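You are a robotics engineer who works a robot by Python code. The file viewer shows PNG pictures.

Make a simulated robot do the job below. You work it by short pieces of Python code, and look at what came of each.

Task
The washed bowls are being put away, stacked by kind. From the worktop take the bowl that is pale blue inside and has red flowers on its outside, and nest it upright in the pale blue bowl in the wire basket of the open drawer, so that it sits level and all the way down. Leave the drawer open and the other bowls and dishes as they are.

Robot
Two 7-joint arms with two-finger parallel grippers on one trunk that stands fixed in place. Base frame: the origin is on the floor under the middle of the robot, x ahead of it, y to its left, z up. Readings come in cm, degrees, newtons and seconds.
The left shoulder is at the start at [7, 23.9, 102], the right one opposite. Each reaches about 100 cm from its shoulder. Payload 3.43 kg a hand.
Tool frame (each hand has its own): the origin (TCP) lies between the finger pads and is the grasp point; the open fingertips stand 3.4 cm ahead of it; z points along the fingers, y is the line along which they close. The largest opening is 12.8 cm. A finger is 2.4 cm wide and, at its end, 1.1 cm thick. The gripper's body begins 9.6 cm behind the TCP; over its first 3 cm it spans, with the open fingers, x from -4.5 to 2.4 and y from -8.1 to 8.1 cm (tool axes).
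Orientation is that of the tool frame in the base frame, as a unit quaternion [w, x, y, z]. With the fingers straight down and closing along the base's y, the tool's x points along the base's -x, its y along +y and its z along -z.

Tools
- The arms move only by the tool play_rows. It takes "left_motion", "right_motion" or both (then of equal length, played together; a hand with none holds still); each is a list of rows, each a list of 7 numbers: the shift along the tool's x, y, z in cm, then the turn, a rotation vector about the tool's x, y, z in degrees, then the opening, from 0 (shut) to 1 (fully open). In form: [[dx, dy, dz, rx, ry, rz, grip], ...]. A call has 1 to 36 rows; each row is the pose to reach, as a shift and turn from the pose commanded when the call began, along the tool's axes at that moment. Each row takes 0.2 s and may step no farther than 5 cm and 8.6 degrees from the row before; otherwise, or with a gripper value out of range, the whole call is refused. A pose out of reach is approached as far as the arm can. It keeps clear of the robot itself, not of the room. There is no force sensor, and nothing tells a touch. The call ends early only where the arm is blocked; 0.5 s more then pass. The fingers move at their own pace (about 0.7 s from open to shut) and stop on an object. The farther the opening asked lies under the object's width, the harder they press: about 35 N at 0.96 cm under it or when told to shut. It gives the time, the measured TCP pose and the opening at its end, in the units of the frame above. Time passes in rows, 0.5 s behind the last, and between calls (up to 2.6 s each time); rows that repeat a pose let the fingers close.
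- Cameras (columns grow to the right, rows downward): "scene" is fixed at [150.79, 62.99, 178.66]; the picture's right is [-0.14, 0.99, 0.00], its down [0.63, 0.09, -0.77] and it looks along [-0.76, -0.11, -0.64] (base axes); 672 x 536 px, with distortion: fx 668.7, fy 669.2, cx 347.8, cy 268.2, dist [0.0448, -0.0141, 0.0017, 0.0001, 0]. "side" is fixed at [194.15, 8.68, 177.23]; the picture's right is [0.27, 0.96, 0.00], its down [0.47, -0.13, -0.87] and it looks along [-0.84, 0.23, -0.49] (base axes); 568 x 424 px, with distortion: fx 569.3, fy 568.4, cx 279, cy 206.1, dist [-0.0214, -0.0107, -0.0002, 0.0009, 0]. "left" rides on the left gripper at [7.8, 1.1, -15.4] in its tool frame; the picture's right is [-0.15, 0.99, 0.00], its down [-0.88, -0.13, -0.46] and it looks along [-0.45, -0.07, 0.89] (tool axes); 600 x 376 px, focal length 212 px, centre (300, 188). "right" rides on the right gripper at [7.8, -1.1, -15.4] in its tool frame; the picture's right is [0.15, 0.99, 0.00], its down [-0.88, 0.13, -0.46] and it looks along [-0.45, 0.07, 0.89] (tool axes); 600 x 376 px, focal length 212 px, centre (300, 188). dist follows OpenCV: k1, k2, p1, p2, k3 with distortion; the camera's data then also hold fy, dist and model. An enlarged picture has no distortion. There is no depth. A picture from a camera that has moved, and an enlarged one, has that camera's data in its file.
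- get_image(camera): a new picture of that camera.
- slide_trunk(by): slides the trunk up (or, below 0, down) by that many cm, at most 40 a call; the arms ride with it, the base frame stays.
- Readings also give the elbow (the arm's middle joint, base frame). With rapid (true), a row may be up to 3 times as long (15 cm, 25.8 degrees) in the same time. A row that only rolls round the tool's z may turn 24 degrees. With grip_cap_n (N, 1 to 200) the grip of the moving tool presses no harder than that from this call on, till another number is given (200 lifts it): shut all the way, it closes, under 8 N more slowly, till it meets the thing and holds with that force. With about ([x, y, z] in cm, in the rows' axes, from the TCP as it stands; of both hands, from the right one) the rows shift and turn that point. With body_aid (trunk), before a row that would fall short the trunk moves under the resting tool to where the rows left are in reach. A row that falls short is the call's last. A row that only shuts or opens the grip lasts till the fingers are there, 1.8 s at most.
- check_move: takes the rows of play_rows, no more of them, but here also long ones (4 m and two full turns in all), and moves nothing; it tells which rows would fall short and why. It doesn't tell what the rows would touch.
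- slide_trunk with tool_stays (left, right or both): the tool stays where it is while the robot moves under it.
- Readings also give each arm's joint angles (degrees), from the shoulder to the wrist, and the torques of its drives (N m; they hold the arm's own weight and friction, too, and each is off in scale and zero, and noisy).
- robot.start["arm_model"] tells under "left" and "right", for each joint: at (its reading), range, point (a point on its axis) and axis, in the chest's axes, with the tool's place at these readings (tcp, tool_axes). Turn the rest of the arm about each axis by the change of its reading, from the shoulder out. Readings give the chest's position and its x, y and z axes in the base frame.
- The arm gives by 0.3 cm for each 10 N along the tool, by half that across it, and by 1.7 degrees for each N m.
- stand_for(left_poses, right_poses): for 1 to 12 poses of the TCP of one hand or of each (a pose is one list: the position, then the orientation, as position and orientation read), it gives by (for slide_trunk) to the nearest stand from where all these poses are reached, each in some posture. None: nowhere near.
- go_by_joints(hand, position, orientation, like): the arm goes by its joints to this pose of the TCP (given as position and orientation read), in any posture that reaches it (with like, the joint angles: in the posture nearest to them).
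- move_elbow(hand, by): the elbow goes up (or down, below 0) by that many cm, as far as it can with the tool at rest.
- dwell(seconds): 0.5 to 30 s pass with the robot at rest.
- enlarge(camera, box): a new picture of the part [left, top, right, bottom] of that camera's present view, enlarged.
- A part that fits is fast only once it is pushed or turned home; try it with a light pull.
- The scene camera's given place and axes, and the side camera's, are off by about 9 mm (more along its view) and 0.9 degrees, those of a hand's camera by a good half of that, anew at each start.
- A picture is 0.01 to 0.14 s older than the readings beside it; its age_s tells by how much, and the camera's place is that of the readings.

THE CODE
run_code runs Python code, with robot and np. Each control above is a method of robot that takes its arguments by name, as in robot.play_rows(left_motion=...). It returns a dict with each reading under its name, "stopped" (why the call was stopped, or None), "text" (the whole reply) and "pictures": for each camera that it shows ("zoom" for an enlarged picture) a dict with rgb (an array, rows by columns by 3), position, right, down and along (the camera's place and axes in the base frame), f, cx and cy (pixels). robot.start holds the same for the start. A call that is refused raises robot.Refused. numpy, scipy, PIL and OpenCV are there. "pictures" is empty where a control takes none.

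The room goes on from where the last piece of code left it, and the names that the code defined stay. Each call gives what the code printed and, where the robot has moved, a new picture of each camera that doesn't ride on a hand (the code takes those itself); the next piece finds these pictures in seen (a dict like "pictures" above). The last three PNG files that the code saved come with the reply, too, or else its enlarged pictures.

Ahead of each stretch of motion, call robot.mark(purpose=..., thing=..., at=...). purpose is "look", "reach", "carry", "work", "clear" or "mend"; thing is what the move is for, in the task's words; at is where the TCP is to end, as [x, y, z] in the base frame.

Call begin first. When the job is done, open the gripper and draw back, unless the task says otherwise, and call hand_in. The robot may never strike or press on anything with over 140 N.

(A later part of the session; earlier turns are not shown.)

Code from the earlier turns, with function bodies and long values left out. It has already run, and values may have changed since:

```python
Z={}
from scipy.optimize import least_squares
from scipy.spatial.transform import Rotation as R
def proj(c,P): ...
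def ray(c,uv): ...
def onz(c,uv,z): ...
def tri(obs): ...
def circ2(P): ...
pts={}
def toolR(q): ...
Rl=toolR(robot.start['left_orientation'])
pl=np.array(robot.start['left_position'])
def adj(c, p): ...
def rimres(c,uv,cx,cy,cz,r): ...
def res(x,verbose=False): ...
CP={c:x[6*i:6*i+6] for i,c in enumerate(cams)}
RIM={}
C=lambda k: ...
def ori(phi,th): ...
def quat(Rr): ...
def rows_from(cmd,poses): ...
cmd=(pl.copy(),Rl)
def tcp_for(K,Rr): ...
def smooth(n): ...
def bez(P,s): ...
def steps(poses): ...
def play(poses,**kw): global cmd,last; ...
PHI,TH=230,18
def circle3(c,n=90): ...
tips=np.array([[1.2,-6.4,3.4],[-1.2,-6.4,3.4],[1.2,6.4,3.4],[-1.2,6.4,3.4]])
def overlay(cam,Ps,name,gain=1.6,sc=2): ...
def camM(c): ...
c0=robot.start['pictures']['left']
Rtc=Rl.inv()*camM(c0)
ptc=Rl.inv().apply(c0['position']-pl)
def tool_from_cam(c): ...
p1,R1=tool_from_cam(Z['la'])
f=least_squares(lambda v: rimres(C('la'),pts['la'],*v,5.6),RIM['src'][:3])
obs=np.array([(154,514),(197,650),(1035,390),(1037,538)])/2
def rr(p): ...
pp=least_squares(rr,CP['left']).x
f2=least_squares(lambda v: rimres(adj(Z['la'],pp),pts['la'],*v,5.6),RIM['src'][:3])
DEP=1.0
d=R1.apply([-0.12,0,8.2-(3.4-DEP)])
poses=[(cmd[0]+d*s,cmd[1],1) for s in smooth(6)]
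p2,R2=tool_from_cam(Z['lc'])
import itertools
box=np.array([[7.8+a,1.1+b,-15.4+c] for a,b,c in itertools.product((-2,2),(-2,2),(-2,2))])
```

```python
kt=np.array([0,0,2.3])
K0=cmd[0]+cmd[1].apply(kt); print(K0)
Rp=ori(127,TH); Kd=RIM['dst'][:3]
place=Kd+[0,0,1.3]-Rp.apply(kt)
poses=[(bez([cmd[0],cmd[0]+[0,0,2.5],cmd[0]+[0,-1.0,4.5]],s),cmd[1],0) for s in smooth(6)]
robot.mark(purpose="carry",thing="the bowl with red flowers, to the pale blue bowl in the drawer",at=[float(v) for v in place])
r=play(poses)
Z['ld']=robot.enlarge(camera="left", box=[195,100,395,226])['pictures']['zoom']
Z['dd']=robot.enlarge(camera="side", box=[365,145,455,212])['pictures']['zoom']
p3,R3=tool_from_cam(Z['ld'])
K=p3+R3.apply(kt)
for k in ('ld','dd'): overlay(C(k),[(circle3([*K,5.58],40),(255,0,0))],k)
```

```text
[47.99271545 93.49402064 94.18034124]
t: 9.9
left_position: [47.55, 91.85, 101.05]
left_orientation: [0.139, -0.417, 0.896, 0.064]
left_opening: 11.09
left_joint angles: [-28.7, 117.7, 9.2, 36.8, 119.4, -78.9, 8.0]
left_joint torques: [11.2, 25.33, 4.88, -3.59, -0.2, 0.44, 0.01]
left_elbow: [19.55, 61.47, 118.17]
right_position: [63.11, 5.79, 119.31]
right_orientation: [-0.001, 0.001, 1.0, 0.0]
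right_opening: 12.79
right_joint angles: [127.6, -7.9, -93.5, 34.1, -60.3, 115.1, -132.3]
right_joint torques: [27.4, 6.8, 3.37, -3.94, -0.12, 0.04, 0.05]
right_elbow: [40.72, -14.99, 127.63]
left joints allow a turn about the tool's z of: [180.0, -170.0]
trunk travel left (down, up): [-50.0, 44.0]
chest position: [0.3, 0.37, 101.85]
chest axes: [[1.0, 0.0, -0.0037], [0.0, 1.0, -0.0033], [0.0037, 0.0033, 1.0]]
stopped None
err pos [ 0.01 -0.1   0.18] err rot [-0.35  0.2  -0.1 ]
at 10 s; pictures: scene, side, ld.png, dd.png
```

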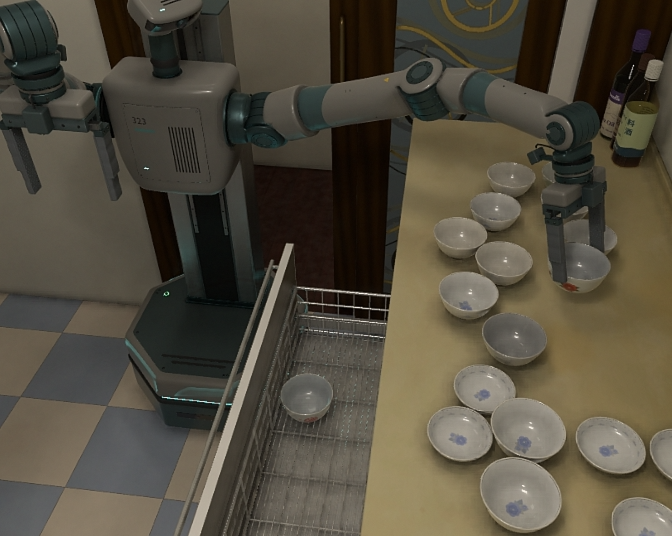

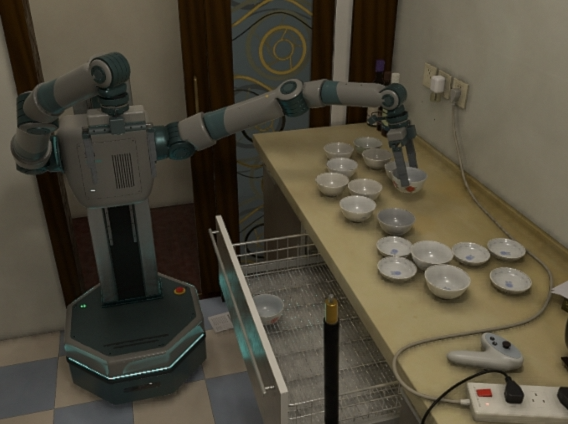

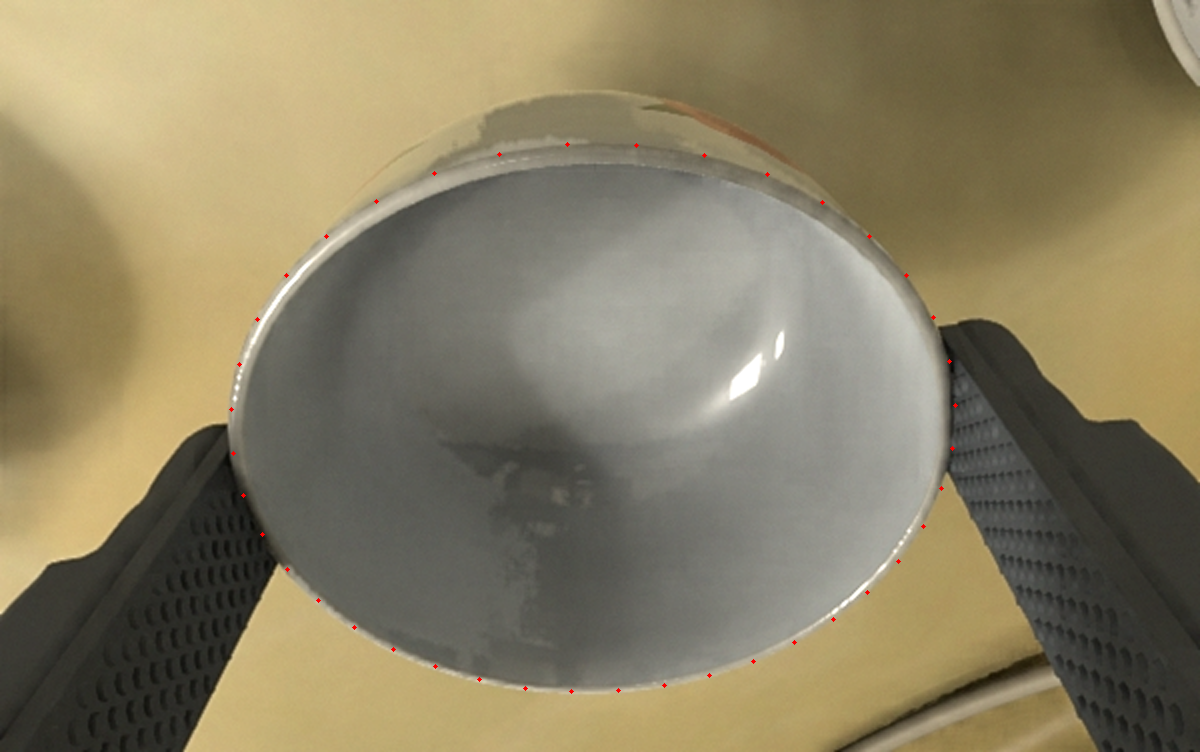

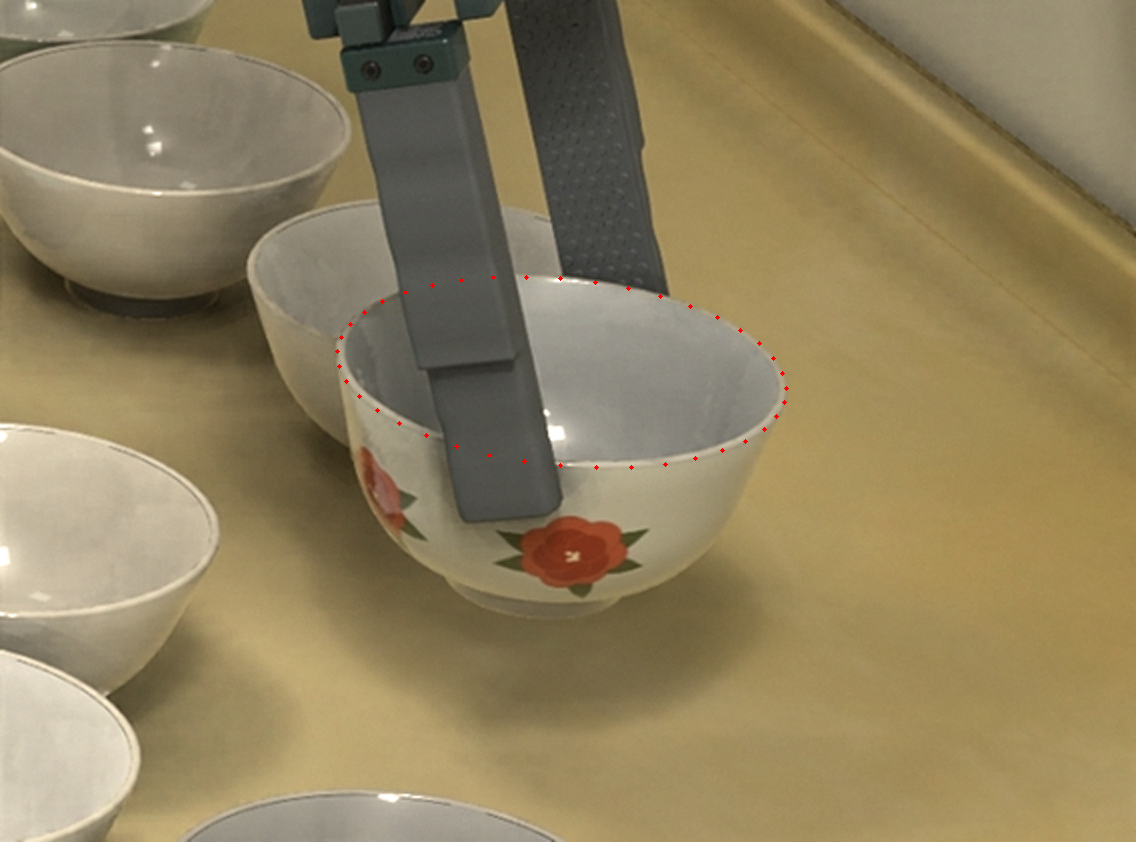

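```python
AM=robot.start['arm_model']['left']
def fk_arm(q,st):
    Rc=np.array(st['chest axes']).T; pc=np.array(st['chest position'])
    Rr=R.identity(); t=np.zeros(3); P=[]
    for i in range(7):
        p=np.array(AM['point'][i]); a=np.array(AM['axis'][i]); a=a/np.linalg.norm(a)
        P.append(Rr.apply(p)+t)
        Ri=R.from_rotvec(a*np.radians(q[i]-AM['at'][i]))
        t=Rr.apply(p-Ri.apply(p))+t; Rr=Rr*Ri
    tcp=Rr.apply(AM['tcp'])+t; Rt=R.from_matrix(Rc)*Rr*R.from_matrix(np.array(AM['tool_axes']).T)
    return pc+Rc@tcp,Rt,pc+np.array(P)@Rc.T
def ik(p,Rr,q0,st):
    def f(q):
        a,b,_=fk_arm(q,st); return np.r_[a-p,np.degrees((b*Rr.inv()).as_rotvec())*.5,(q-q0)*.01]
    lo,hi=np.array(AM['range']).T
    return least_squares(f,np.clip(q0,lo+.1,hi-.1),bounds=(lo,hi)).x
Kc=cmd[0]+cmd[1].apply(kt)
hov=Kd+[0,0,9.5]
ctrl=[Kc,Kc+[0,-1,4],[49.5,86,106],[54,68,107],[58.5,48,105],[Kd[0],Kd[1]+.4,97],[Kd[0],Kd[1]+.2,86],hov]
from scipy.interpolate import BSpline
ctrl=np.array(ctrl,float); n=len(ctrl); kn=np.r_[[0]*3,np.linspace(0,1,n-2),[1]*3]
bs=BSpline(kn,ctrl,3); uu=np.linspace(0,1,2000); PP=bs(uu); sl_=np.r_[0,np.cumsum(np.linalg.norm(np.diff(PP,axis=0),axis=1))]; print(sl_[-1])
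N=34; tt=np.linspace(0,1,1001); v=np.minimum(1,np.minimum(tt/.22,(1-tt)/.25)); v=0.5-0.5*np.cos(np.pi*v); S=np.cumsum(v); S/=S[-1]
ss=np.interp(np.arange(1,N+1)/N,tt,S)
poses=[]; q=np.array(last['left_joint angles'],float)
for s_ in ss:
    K=bs(np.interp(s_*sl_[-1],sl_,uu)); w=np.clip((s_-0.03)/0.75,0,1); w=0.5-0.5*np.cos(np.pi*w)
    Rr=ori(PHI+(127-PHI)*w,TH); poses.append((K-Rr.apply(kt),Rr,0))
    q=ik(poses[-1][0],Rr,q,last); _,_,J=fk_arm(q,last)
    print(K.round(1),round(PHI+(127-PHI)*w),q.round(0),J[3].round(0),J[5].round(0))
q=ik(place,Rp,q,last); print(q.round(0),fk_arm(q,last)[2].round(0))
print(steps(poses))
print(robot.check_move(left_motion=rows_from(cmd,poses+[(place,Rp,0)]))['text'])
carry=poses
```

```text
78.82997689061551
[48.  92.5 98.7] 230 [-31. 118.  10.  35. 121. -79.   7.] [ 20.  62. 118.] [ 43.  86. 123.]
[48.  92.4 99. ] 230 [-31. 118.  10.  35. 121. -79.   7.] [ 20.  62. 118.] [ 43.  86. 124.]
[48.  92.2 99.8] 230 [-31. 119.  10.  34. 121. -80.   7.] [ 21.  61. 118.] [ 43.  86. 124.]
[ 48.1  91.6 101. ] 230 [-30. 119.  10.  35. 120. -81.   8.] [ 20.  61. 119.] [ 43.  85. 126.]
[ 48.4  90.4 102.6] 230 [-27. 120.   9.  37. 120. -82.   9.] [ 20.  61. 120.] [ 43.  84. 127.]
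[ 48.8  88.3 104. ] 228 [-23. 121.   8.  42. 118. -82.  12.] [ 19.  61. 121.] [ 44.  82. 129.]
[ 49.5  85.7 105. ] 226 [-19. 122.   7.  48. 117. -82.  14.] [ 17.  60. 122.] [ 44.  80. 130.]
[ 50.3  82.9 105.6] 222 [-15. 122.   7.  55. 116. -82.  15.] [ 16.  60. 123.] [ 44.  77. 130.]
[ 51.   79.9 106.1] 217 [-12. 122.   7.  60. 116. -82.  15.] [ 15.  60. 124.] [ 45.  75. 131.]
[ 51.7  77.  106.3] 211 [-10. 122.   8.  65. 116. -82.  13.] [ 14.  60. 124.] [ 45.  73. 131.]
[ 52.5  74.1 106.5] 204 [ -9. 122.   9.  69. 117. -82.  11.] [ 14.  60. 124.] [ 45.  71. 131.]
[ 53.2  71.1 106.5] 197 [ -9. 122.  11.  72. 118. -82.   7.] [ 14.  60. 124.] [ 46.  69. 131.]
[ 53.9  68.2 106.5] 189 [ -9. 121.  13.  75. 119. -82.   2.] [ 14.  60. 124.] [ 46.  67. 131.]
[ 54.6  65.2 106.4] 181 [ -9. 121.  15.  77. 120. -82.  -3.] [ 14.  60. 124.] [ 47.  65. 131.]
[ 55.3  62.3 106.2] 172 [-11. 121.  18.  79. 122. -82.  -8.] [ 14.  60. 124.] [ 47.  63. 131.]
[ 55.9  59.3 105.9] 164 [-13. 121.  20.  81. 124. -81. -13.] [ 15.  60. 124.] [ 48.  62. 131.]
[ 56.6  56.4 105.5] 156 [-15. 122.  23.  83. 125. -81. -18.] [ 16.  60. 124.] [ 49.  60. 130.]
[ 57.2  53.5 105. ] 149 [-17. 122.  25.  84. 127. -80. -23.] [ 17.  60. 124.] [ 50.  58. 130.]
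[ 57.8  50.7 104.1] 143 [-20. 123.  27.  86. 129. -79. -26.] [ 18.  59. 124.] [ 51.  55. 129.]
[ 58.3  48.  102.8] 137 [-22. 124.  29.  88. 129. -77. -29.] [ 19.  59. 124.] [ 52.  53. 127.]
[ 58.7  45.7 100.9] 133 [-25. 124.  30.  91. 130. -75. -31.] [ 20.  59. 124.] [ 53.  52. 126.]
[58.9 44.  98.4] 130 [-27. 124.  31.  93. 129. -72. -33.] [ 21.  59. 123.] [ 54.  50. 123.]
[59.  43.  95.6] 128 [-30. 123.  31.  96. 128. -69. -33.] [ 22.  59. 122.] [ 54.  49. 120.]
[59.1 42.5 92.6] 127 [-32. 123.  30.  98. 126. -65. -33.] [ 22.  59. 121.] [ 54.  49. 117.]
[59.1 42.1 89.6] 127 [-34. 122.  29. 100. 124. -62. -32.] [ 23.  59. 120.] [ 54.  49. 114.]
[59.1 42.  86.5] 127 [-36. 122.  28. 101. 123. -58. -32.] [ 23.  60. 119.] [ 54.  48. 111.]
[59.1 41.9 83.6] 127 [-39. 121.  28. 102. 121. -55. -31.] [ 24.  60. 118.] [ 54.  48. 108.]
[59.1 41.8 81. ] 127 [-42. 121.  27. 103. 119. -52. -31.] [ 25.  60. 117.] [ 54.  48. 106.]
[59.1 41.8 78.8] 127 [-44. 121.  27. 103. 118. -49. -31.] [ 25.  60. 117.] [ 54.  48. 103.]
[59.1 41.7 77.2] 127 [-46. 122.  26. 103. 118. -47. -31.] [ 26.  60. 116.] [ 54.  48. 102.]
[59.1 41.7 76.1] 127 [-47. 122.  26. 103. 117. -46. -30.] [ 26.  60. 116.] [ 54.  48. 101.]
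[59.1 41.7 75.5] 127 [-48. 122.  26. 103. 117. -45. -30.] [ 27.  60. 116.] [ 54.  48. 100.]
[59.1 41.7 75.3] 127 [-48. 122.  26. 103. 117. -45. -30.] [ 27.  60. 116.] [ 54.  48. 100.]
[59.1 41.7 75.2] 127 [-48. 122.  26. 103. 117. -45. -30.] [ 27.  60. 115.] [ 54.  48. 100.]
[-59. 123.  26. 101. 114. -35. -31.] [[  7.  16. 102.]
 [  7.  24. 102.]
 [ 13.  35. 106.]
 [ 30.  59. 112.]
 [ 39.  57. 106.]
 [ 54.  48.  92.]
 [ 55.  47.  86.]]
(np.float64(3.0302839170080778), np.float64(8.278536371406913))
every row is in reach
at 10 s; pictures: scene, side
```

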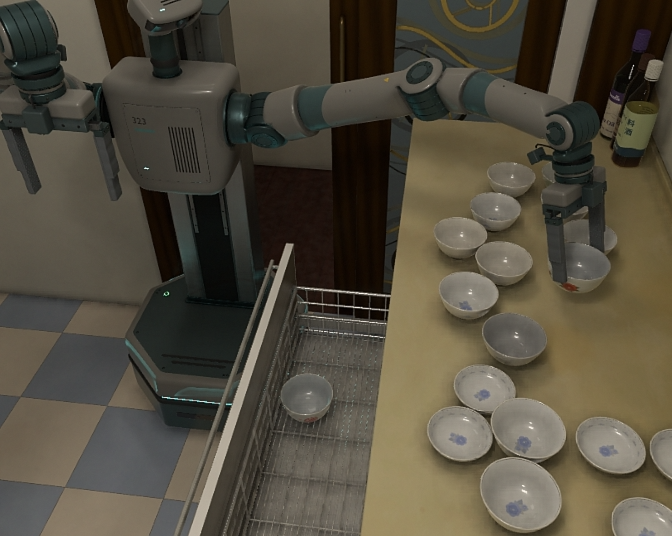

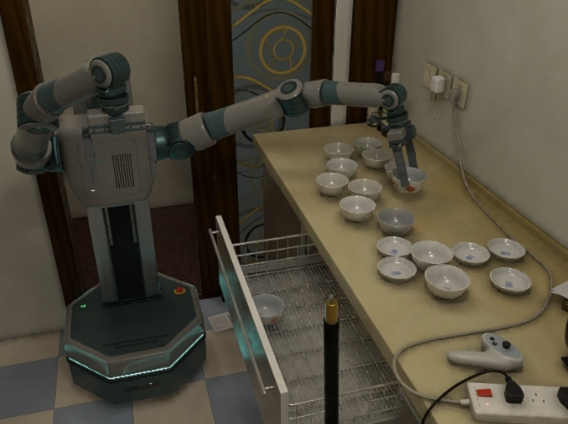

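```python
r=play(carry)
L2=robot.get_image(camera="left")['pictures']['left']
Z['le']=robot.enlarge(camera="left", box=[185,65,405,225])['pictures']['zoom']
Z['se']=robot.enlarge(camera="scene", box=[250,325,370,435])['pictures']['zoom']
Z['de']=robot.enlarge(camera="side", box=[215,240,325,330])['pictures']['zoom']
p4,R4=tool_from_cam(Z['le']); K=p4+R4.apply(kt); print(K)
for k in ('le','se','de'): overlay(C(k),[(circle3([*K,5.58],40),(255,0,0)),(circle3(RIM['dst'],40),(0,255,0))],k,gain=2.0)
```

```text
t: 17.8
left_position: [58.71, 42.14, 77.57]
left_orientation: [0.138, 0.441, 0.884, -0.069]
left_opening: 11.09
left_joint angles: [-47.1, 121.8, 25.3, 104.3, 116.1, -44.5, -29.7]
left_joint torques: [16.34, 11.05, 7.58, -1.76, 0.09, 0.3, -0.15]
left_elbow: [26.64, 59.68, 116.24]
right_position: [63.07, 5.77, 119.25]
right_orientation: [-0.001, 0.001, 1.0, 0.0]
right_opening: 12.79
right_joint angles: [127.6, -7.8, -93.5, 34.6, -60.2, 114.9, -132.0]
right_joint torques: [27.35, 6.42, 3.52, -4.16, -0.11, 0.08, 0.05]
right_elbow: [40.17, -14.72, 127.36]
left joints allow a turn about the tool's z of: [150.0, -240.0]
trunk travel left (down, up): [-50.0, 44.0]
chest position: [0.39, 0.32, 102.01]
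chest axes: [[1.0, 0.0, -0.0041], [0.0, 1.0, -0.0023], [0.0041, 0.0023, 1.0]]
stopped None
err pos [ 0.04 -0.11  0.15] err rot [ 0.19  0.16 -0.03]
[59.08448168 41.58630822 75.24542244]
at 18 s; pictures: scene, side, le.png, se.png, de.png
```

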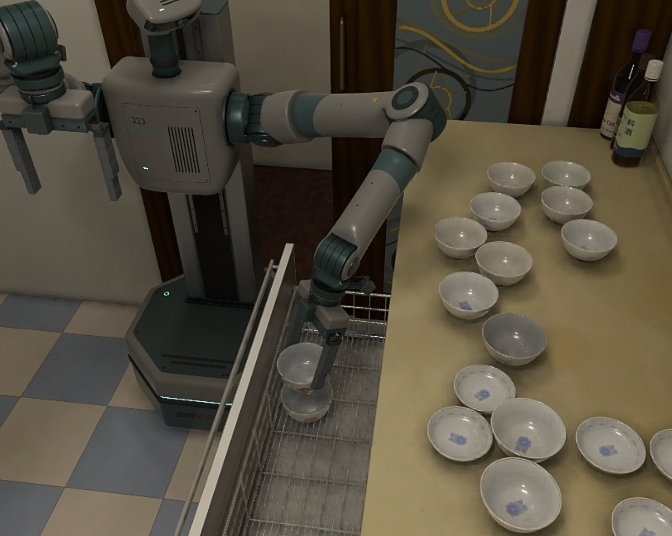

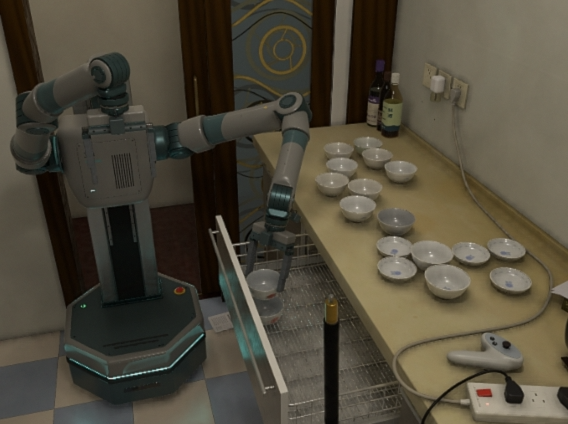

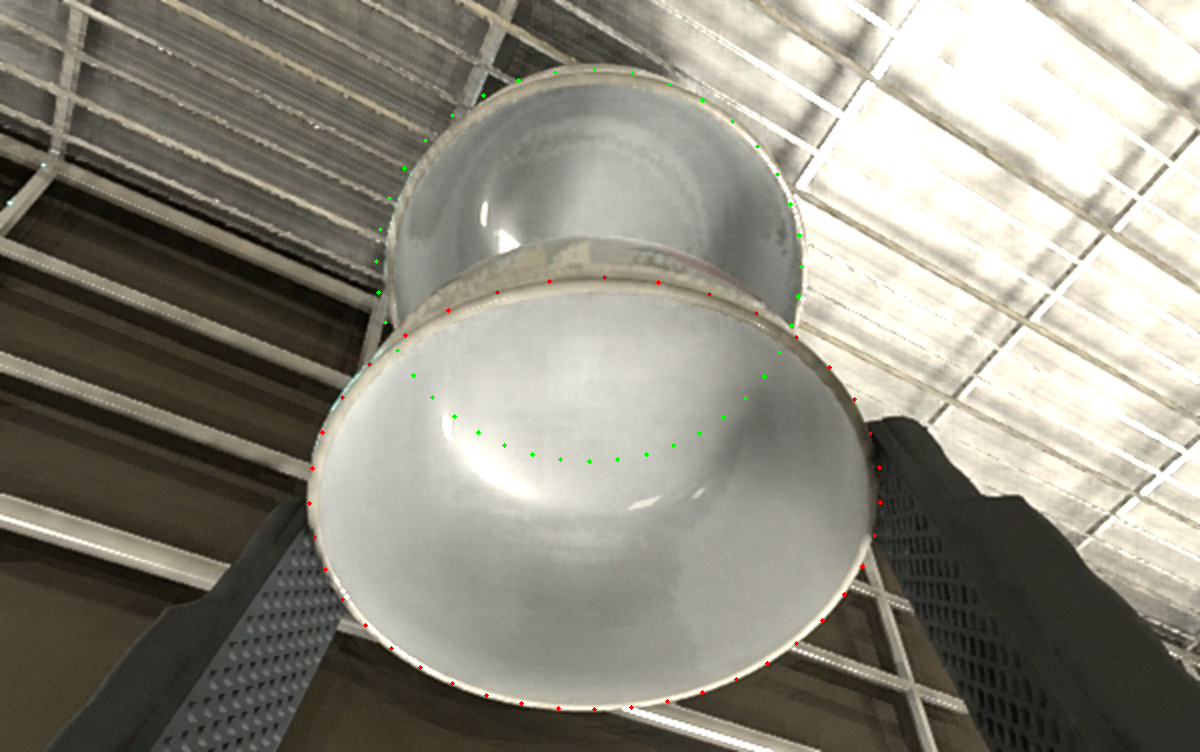

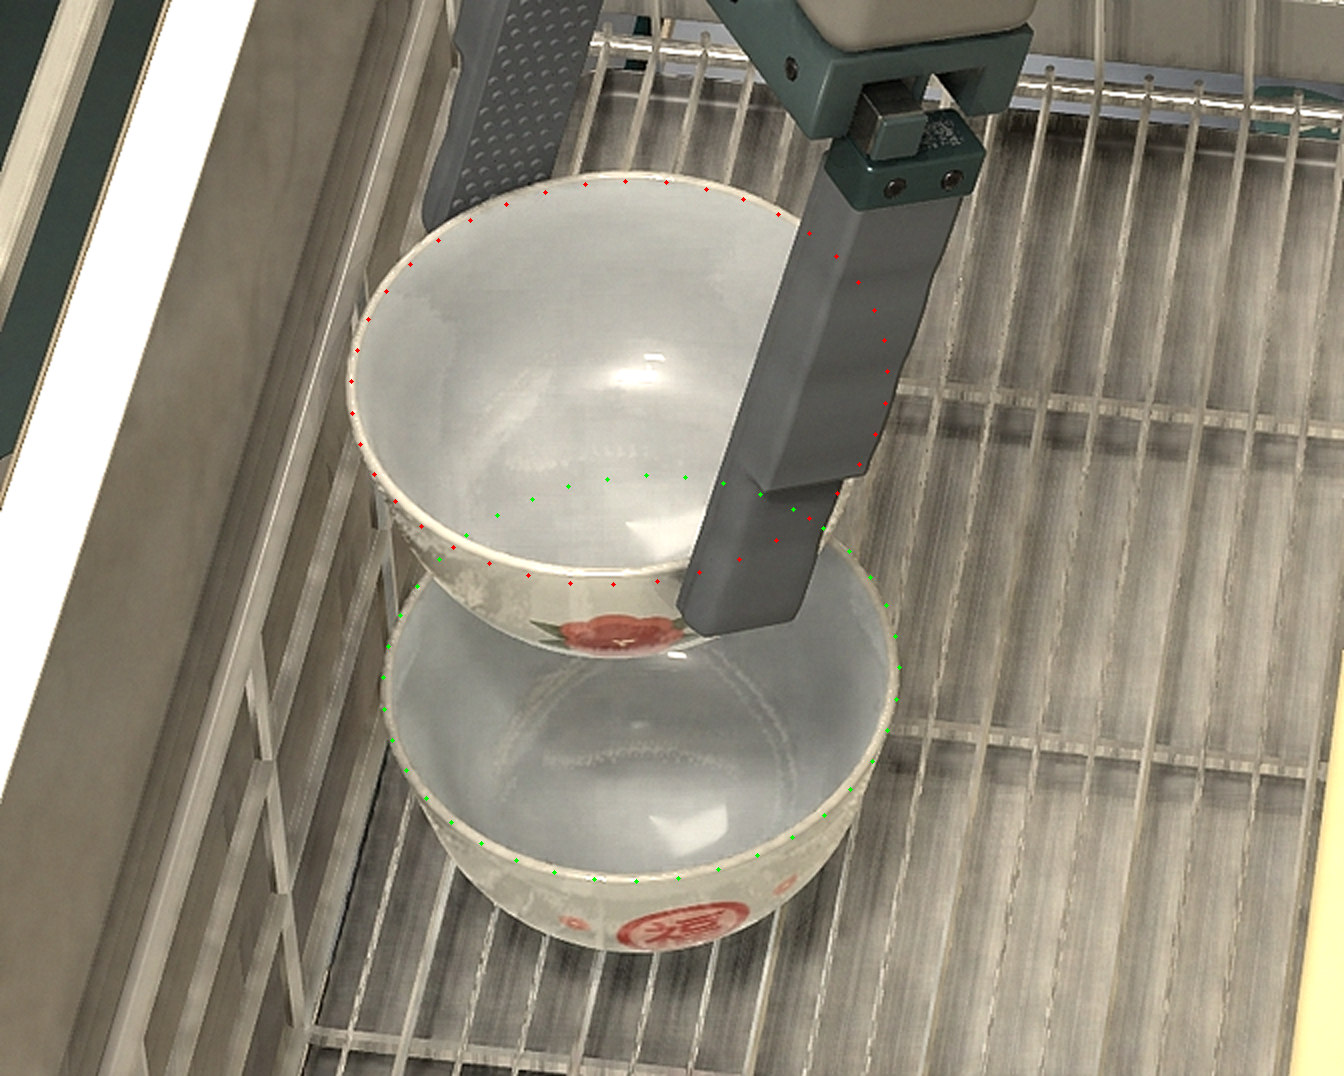

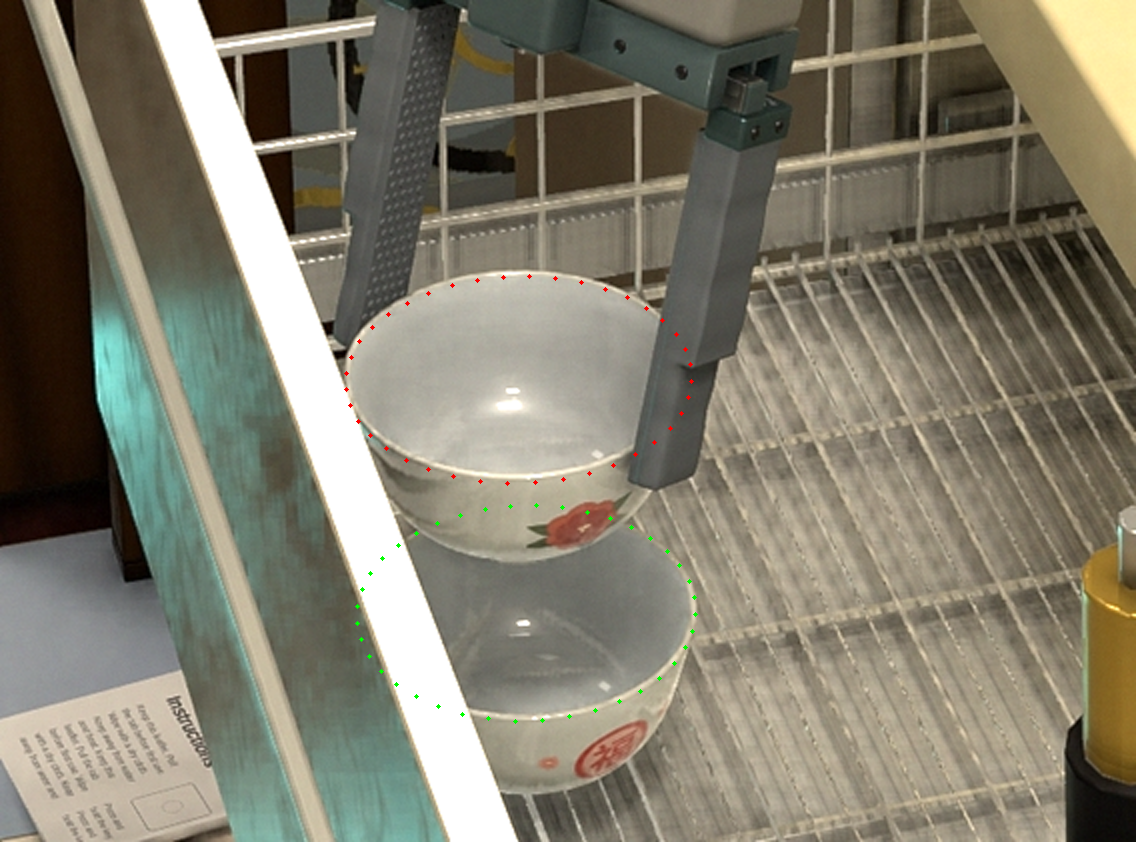

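```python
H={'le':np.array([(307,500),(318,432),(345,385),(400,336),(470,299),(550,280),(605,277),(680,285),(750,309),(810,350),(856,410),(877,490),(868,555),(830,618),(770,665),(690,698),(590,712),(500,700),(420,670),(355,620),(318,555)])/2,
'se':np.array([(347,385),(362,315),(410,252),(480,207),(560,179),(640,171),(720,183),(795,214),(365,465),(420,527),(500,565),(590,578),(670,573)])/2,
'de':np.array([(345,375),(362,332),(410,294),(470,274),(530,269),(600,281),(655,310),(360,420),(410,458),(480,478),(550,477),(620,459)])/2}
D={'le':np.array([(394,328),(385,265),(396,205),(430,143),(480,100),(540,75),(600,68),(665,78),(725,110),(775,160),(802,220),(806,270),(797,325)])/2,
'se':np.array([(420,578),(394,630),(383,690),(398,755),(440,815),(510,860),(590,881),(660,882),(740,864),(820,820),(875,760),(899,680),(888,605),(850,550)])/2,
'de':np.array([(640,522),(680,563),(696,612),(683,658),(640,695),(580,716),(520,721),(475,717)])/2}
def rimres5(c,uv,ctr,tilt,r):
    Rr=R.from_rotvec(np.radians([tilt[0],tilt[1],0])).inv()
    c2=dict(c); c2['position']=Rr.apply(c['position']-ctr)
    for a in('right','down','along'): c2[a]=Rr.apply(c[a])
    return rimres(c2,uv,0,0,0,r)
def rr(v):
    out=[]
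    for i,k in enumerate(('le','se','de')):
        c=C(k); c['position']=c['position']+v[12+3*i:15+3*i]
        out+= [rimres5(c,H[k],v[0:3],v[3:5],v[10]),rimres5(c,D[k],v[5:8],v[8:10],v[11]),v[12+3*i:15+3*i]/(0.02 if i==0 else .25)]
    return np.r_[np.concatenate(out),(v[10]-5.58)/.02]
f=least_squares(rr,np.r_[K,0,0,Kd,0,0,5.58,5.6,np.zeros(9)]); v=f.x
sd=np.sqrt(np.diag(np.linalg.inv(f.jac.T@f.jac)))
print('held',v[:5].round(2),sd[:5].round(2)); print('dst',v[5:10].round(2),sd[5:10].round(2)); print(v[10:].round(2),f.fun.std())
print('offset',(v[5:8]-v[:3]).round(2),'held in tool',R4.inv().apply(v[:3]-p4).round(2))
for k in ('le','se','de'):
    a=least_squares(lambda w: rimres(C(k),H[k],*w,5.58),K).x; b=least_squares(lambda w: rimres(C(k),D[k],*w,5.6),Kd).x
    print(k,a.round(2),b.round(2),(b-a).round(2))
print('cmd K',cmd[0]+cmd[1].apply(kt))
```

```text
held [59.06 41.58 75.31  0.17  0.16] [0.03 0.04 0.05 0.23 0.19]
dst [59.25 41.8  65.79 -0.09  1.13] [0.03 0.04 0.07 0.4  0.47]
[ 5.61  5.59  0.   -0.    0.   -0.03  0.05 -0.15 -0.01 -0.01 -0.1 ] 0.7291641965785287
offset [ 0.18  0.22 -9.52] held in tool [-0.01 -0.02  2.24]
le [59.03 41.62 75.36] [59.28 41.76 65.63] [ 0.25  0.14 -9.73]
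se [60.2  41.82 76.7 ] [59.62 41.83 66.34] [-5.800e-01  1.000e-02 -1.036e+01]
de [60.39 41.3  76.4 ] [63.38 40.6  69.34] [ 2.98 -0.7  -7.06]
cmd K [59.09903188 41.68530544 75.22882404]
at 18 s; pictures: none, as the robot has not moved
```

```python
Kd=np.array([59.26,41.79,65.7])
d=np.array([0.17,0.12,-(9.6-1.5)])
u=np.arange(1,13)/12; sz=1-(1-u)**3*(1+3*u)   # smooth start, long slow finish
poses=[(cmd[0]+np.r_[d[:2]*min(1,2*s),d[2]*s],cmd[1],0) for s in sz[:-1]]
poses[-1]=(cmd[0]+d,cmd[1],0)
print(steps(poses))
robot.mark(purpose="carry",thing="the bowl with red flowers, nested in the pale blue bowl in the drawer",at=[float(v) for v in cmd[0]+d])
r=play(poses)
Z['lf']=robot.enlarge(camera="left", box=[195,100,395,226])['pictures']['zoom']
Z['sf']=robot.enlarge(camera="scene", box=[255,350,365,440])['pictures']['zoom']
Z['df']=robot.enlarge(camera="side", box=[220,270,310,345])['pictures']['zoom']
p5,R5=tool_from_cam(Z['lf']); K=p5+R5.apply([0,0,2.25]); print(K)
for k in ('lf','sf','df'): overlay(C(k),[(circle3([*K,5.58],24),(255,0,0)),(circle3([*Kd,5.6],24),(0,255,0))],k,gain=1.8)
```

```text
(np.float64(1.1830496191264697), np.float64(0.0))
t: 20.2
left_position: [58.85, 42.3, 69.36]
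left_orientation: [0.14, 0.442, 0.883, -0.068]
left_opening: 11.09
left_joint angles: [-58.0, 123.3, 25.5, 102.0, 113.0, -35.2, -29.9]
left_joint torques: [16.13, 8.67, 6.35, -0.68, 0.21, 0.15, -0.05]
left_elbow: [29.35, 59.01, 112.68]
right_position: [63.07, 5.75, 119.26]
right_orientation: [-0.001, 0.001, 1.0, 0.0]
right_opening: 12.79
right_joint angles: [127.6, -7.8, -93.5, 34.6, -60.2, 114.9, -131.9]
right_joint torques: [27.38, 6.32, 3.4, -4.43, -0.1, 0.09, 0.06]
right_elbow: [40.17, -14.72, 127.36]
left joints allow a turn about the tool's z of: [140.0, -240.0]
trunk travel left (down, up): [-50.0, 44.0]
chest position: [0.4, 0.31, 102.02]
chest axes: [[1.0, 0.0, -0.0042], [0.0, 1.0, -0.0023], [0.0042, 0.0023, 1.0]]
stopped None
err pos [ 0.01 -0.07  0.04] err rot [ 0.2  -0.12 -0.15]
[59.25306735 41.79822594 67.33889489]
at 20 s; pictures: scene, side, lf.png, sf.png, df.png
```

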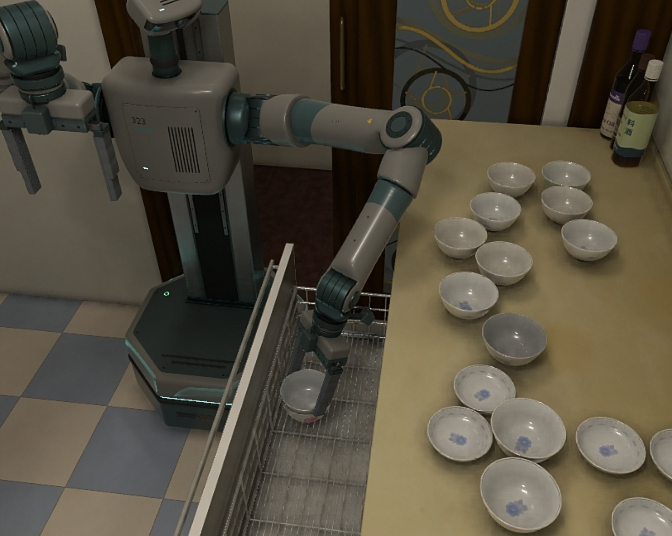

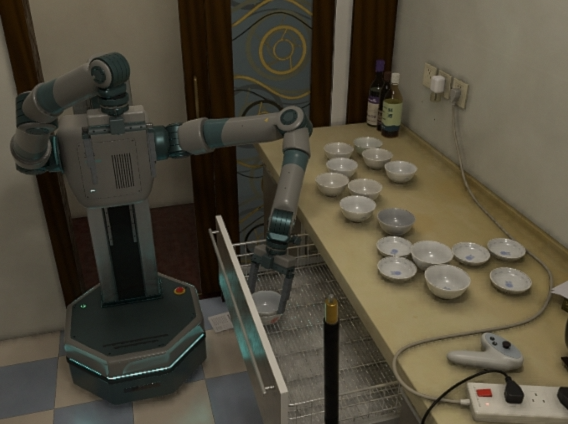

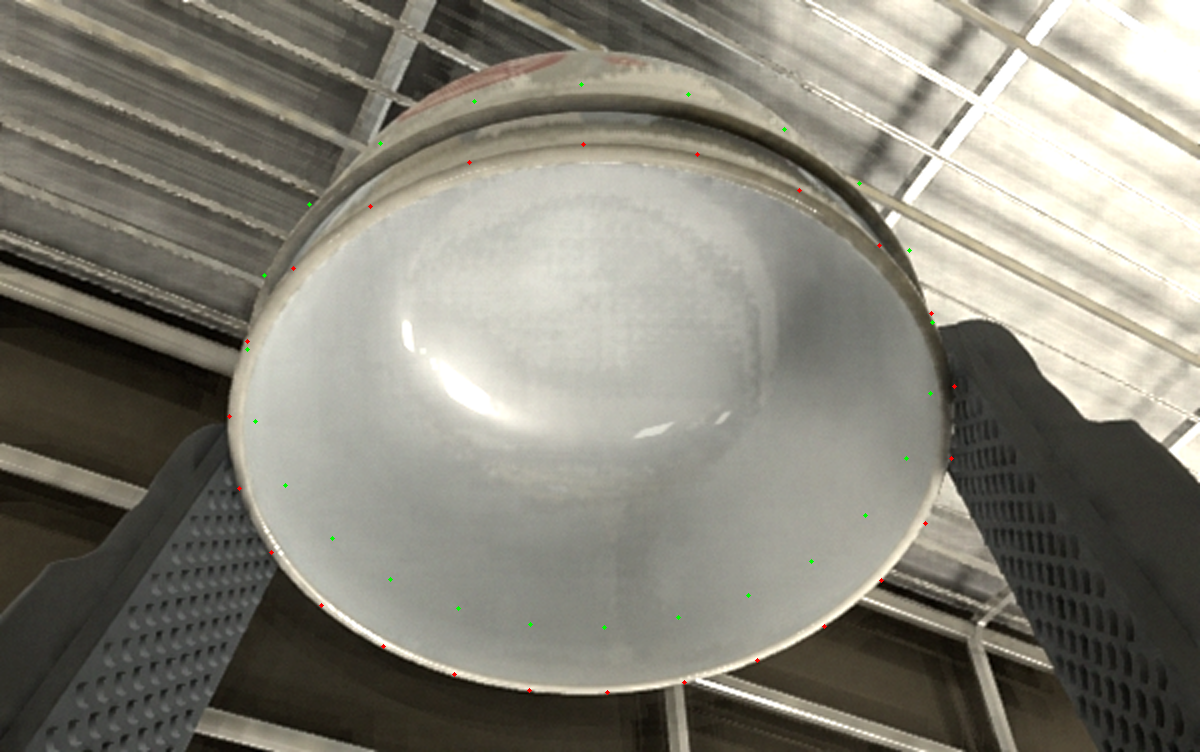

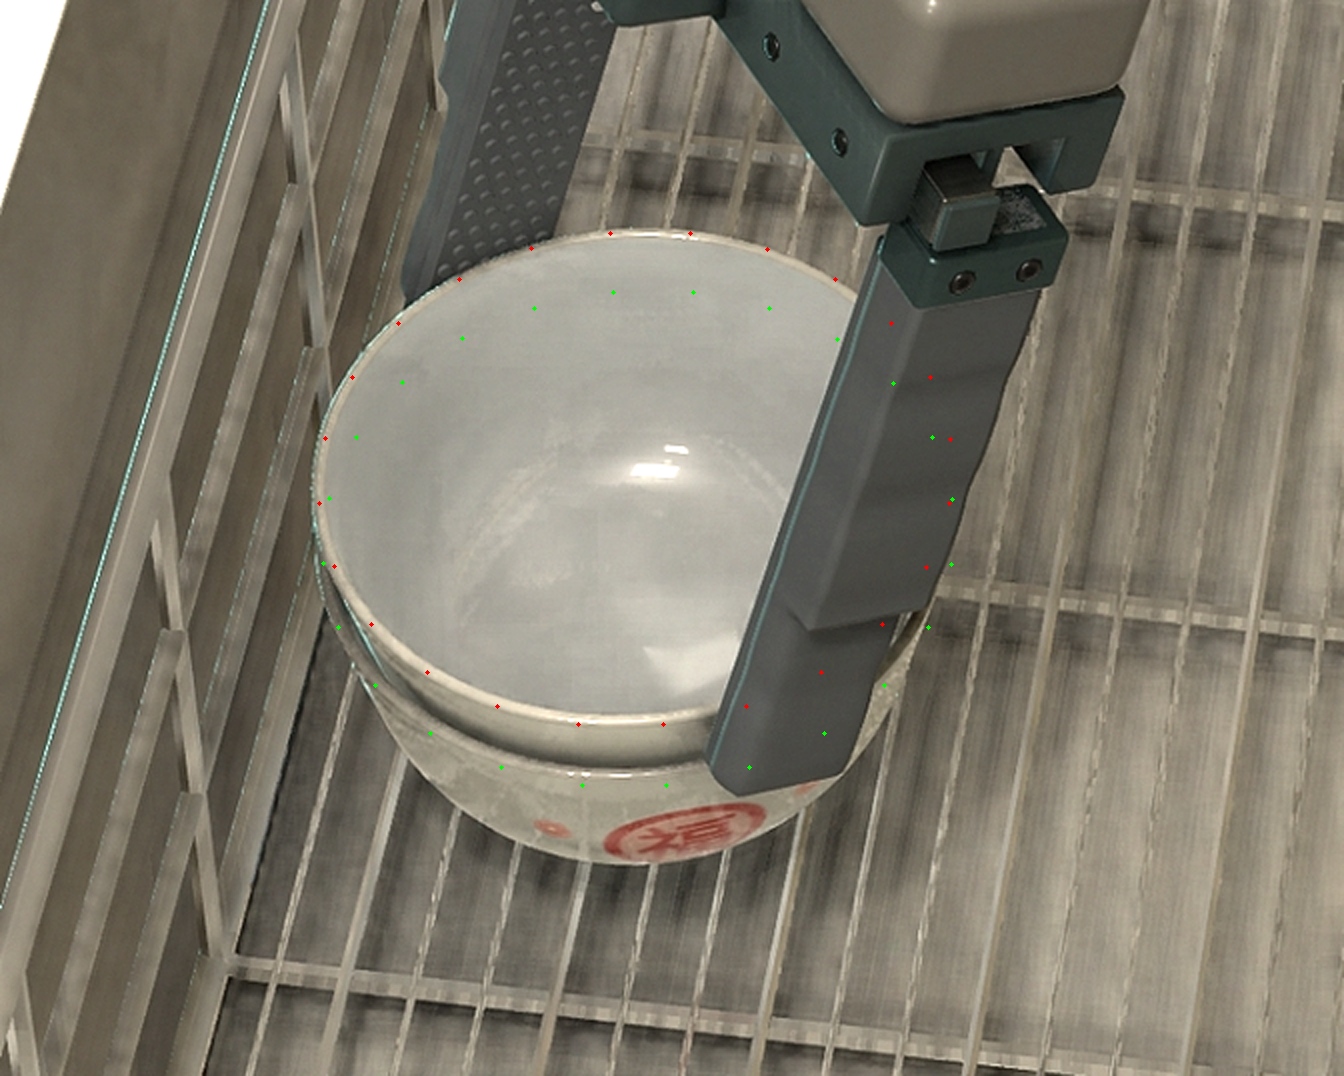

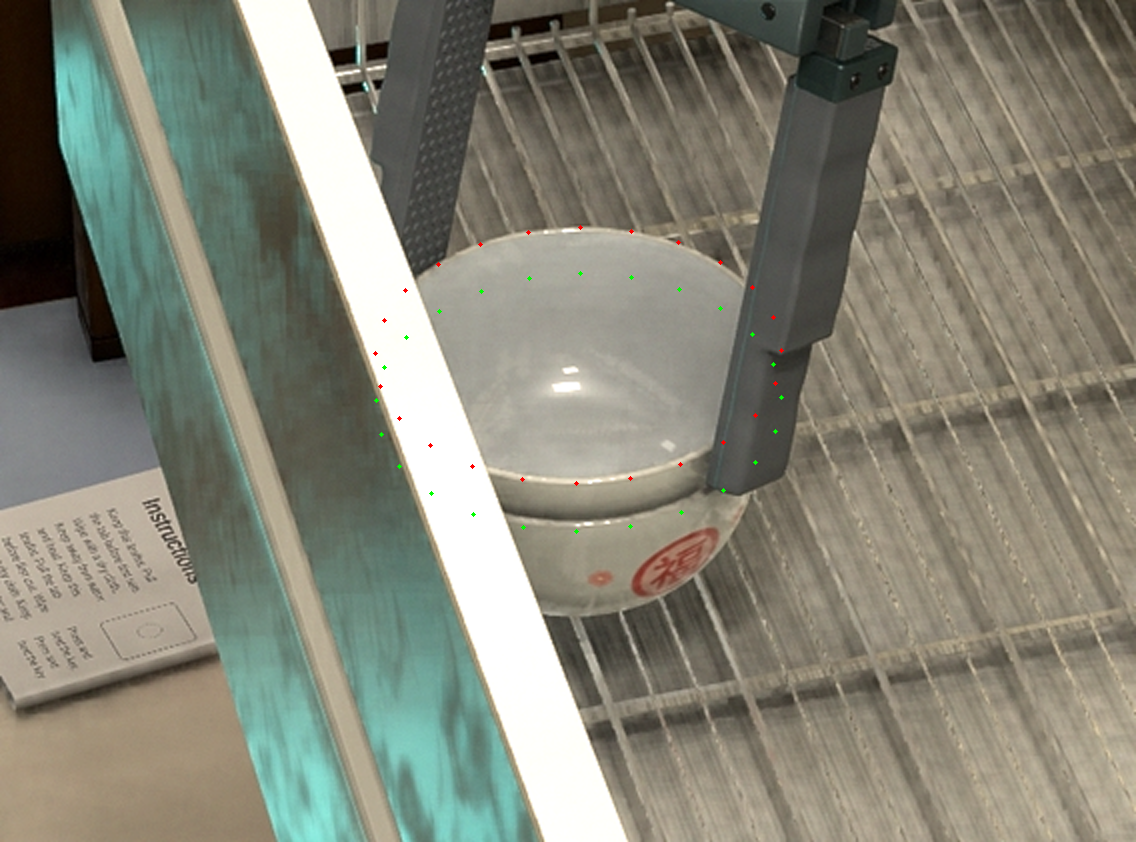

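```python
Kup=Kd+[0,0.3,33]; up=Kup-Rp.apply(kt)
robot.mark(purpose="clear",thing="the nested bowl with red flowers",at=[float(v) for v in up])
r=play([(cmd[0],cmd[1],0.965)])
Z['lg']=robot.enlarge(camera="left", box=[195,100,395,226])['pictures']['zoom']
Z['sg']=robot.enlarge(camera="scene", box=[255,350,365,440])['pictures']['zoom']
Z['dg']=robot.enlarge(camera="side", box=[220,270,310,345])['pictures']['zoom']
for k in ('lg','sg','dg'): overlay(C(k),[(circle3([*K,5.58],24),(255,0,0))],k,gain=1.8)
```

```text
t: 20.8
left_position: [58.86, 42.31, 69.44]
left_orientation: [0.14, 0.442, 0.883, -0.068]
left_opening: 12.29
left_joint angles: [-58.0, 123.1, 25.5, 102.0, 113.0, -35.2, -30.0]
left_joint torques: [16.19, 8.23, 6.82, -1.09, 0.16, 0.21, -0.11]
left_elbow: [29.47, 59.18, 112.64]
right_position: [63.06, 5.76, 119.26]
right_orientation: [-0.001, 0.001, 1.0, 0.0]
right_opening: 12.79
right_joint angles: [127.6, -7.8, -93.5, 34.6, -60.2, 114.9, -132.0]
right_joint torques: [27.07, 6.33, 3.43, -4.45, -0.15, 0.06, 0.02]
right_elbow: [40.17, -14.72, 127.36]
left joints allow a turn about the tool's z of: [140.0, -240.0]
trunk travel left (down, up): [-50.0, 44.0]
chest position: [0.38, 0.31, 102.02]
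chest axes: [[1.0, 0.0, -0.004], [0.0, 1.0, -0.0022], [0.004, 0.0022, 1.0]]
stopped None
err pos [ 0.02 -0.06  0.12] err rot [ 0.2  -0.12 -0.15]
at 21 s; pictures: scene, side, lg.png, sg.png, dg.png
```

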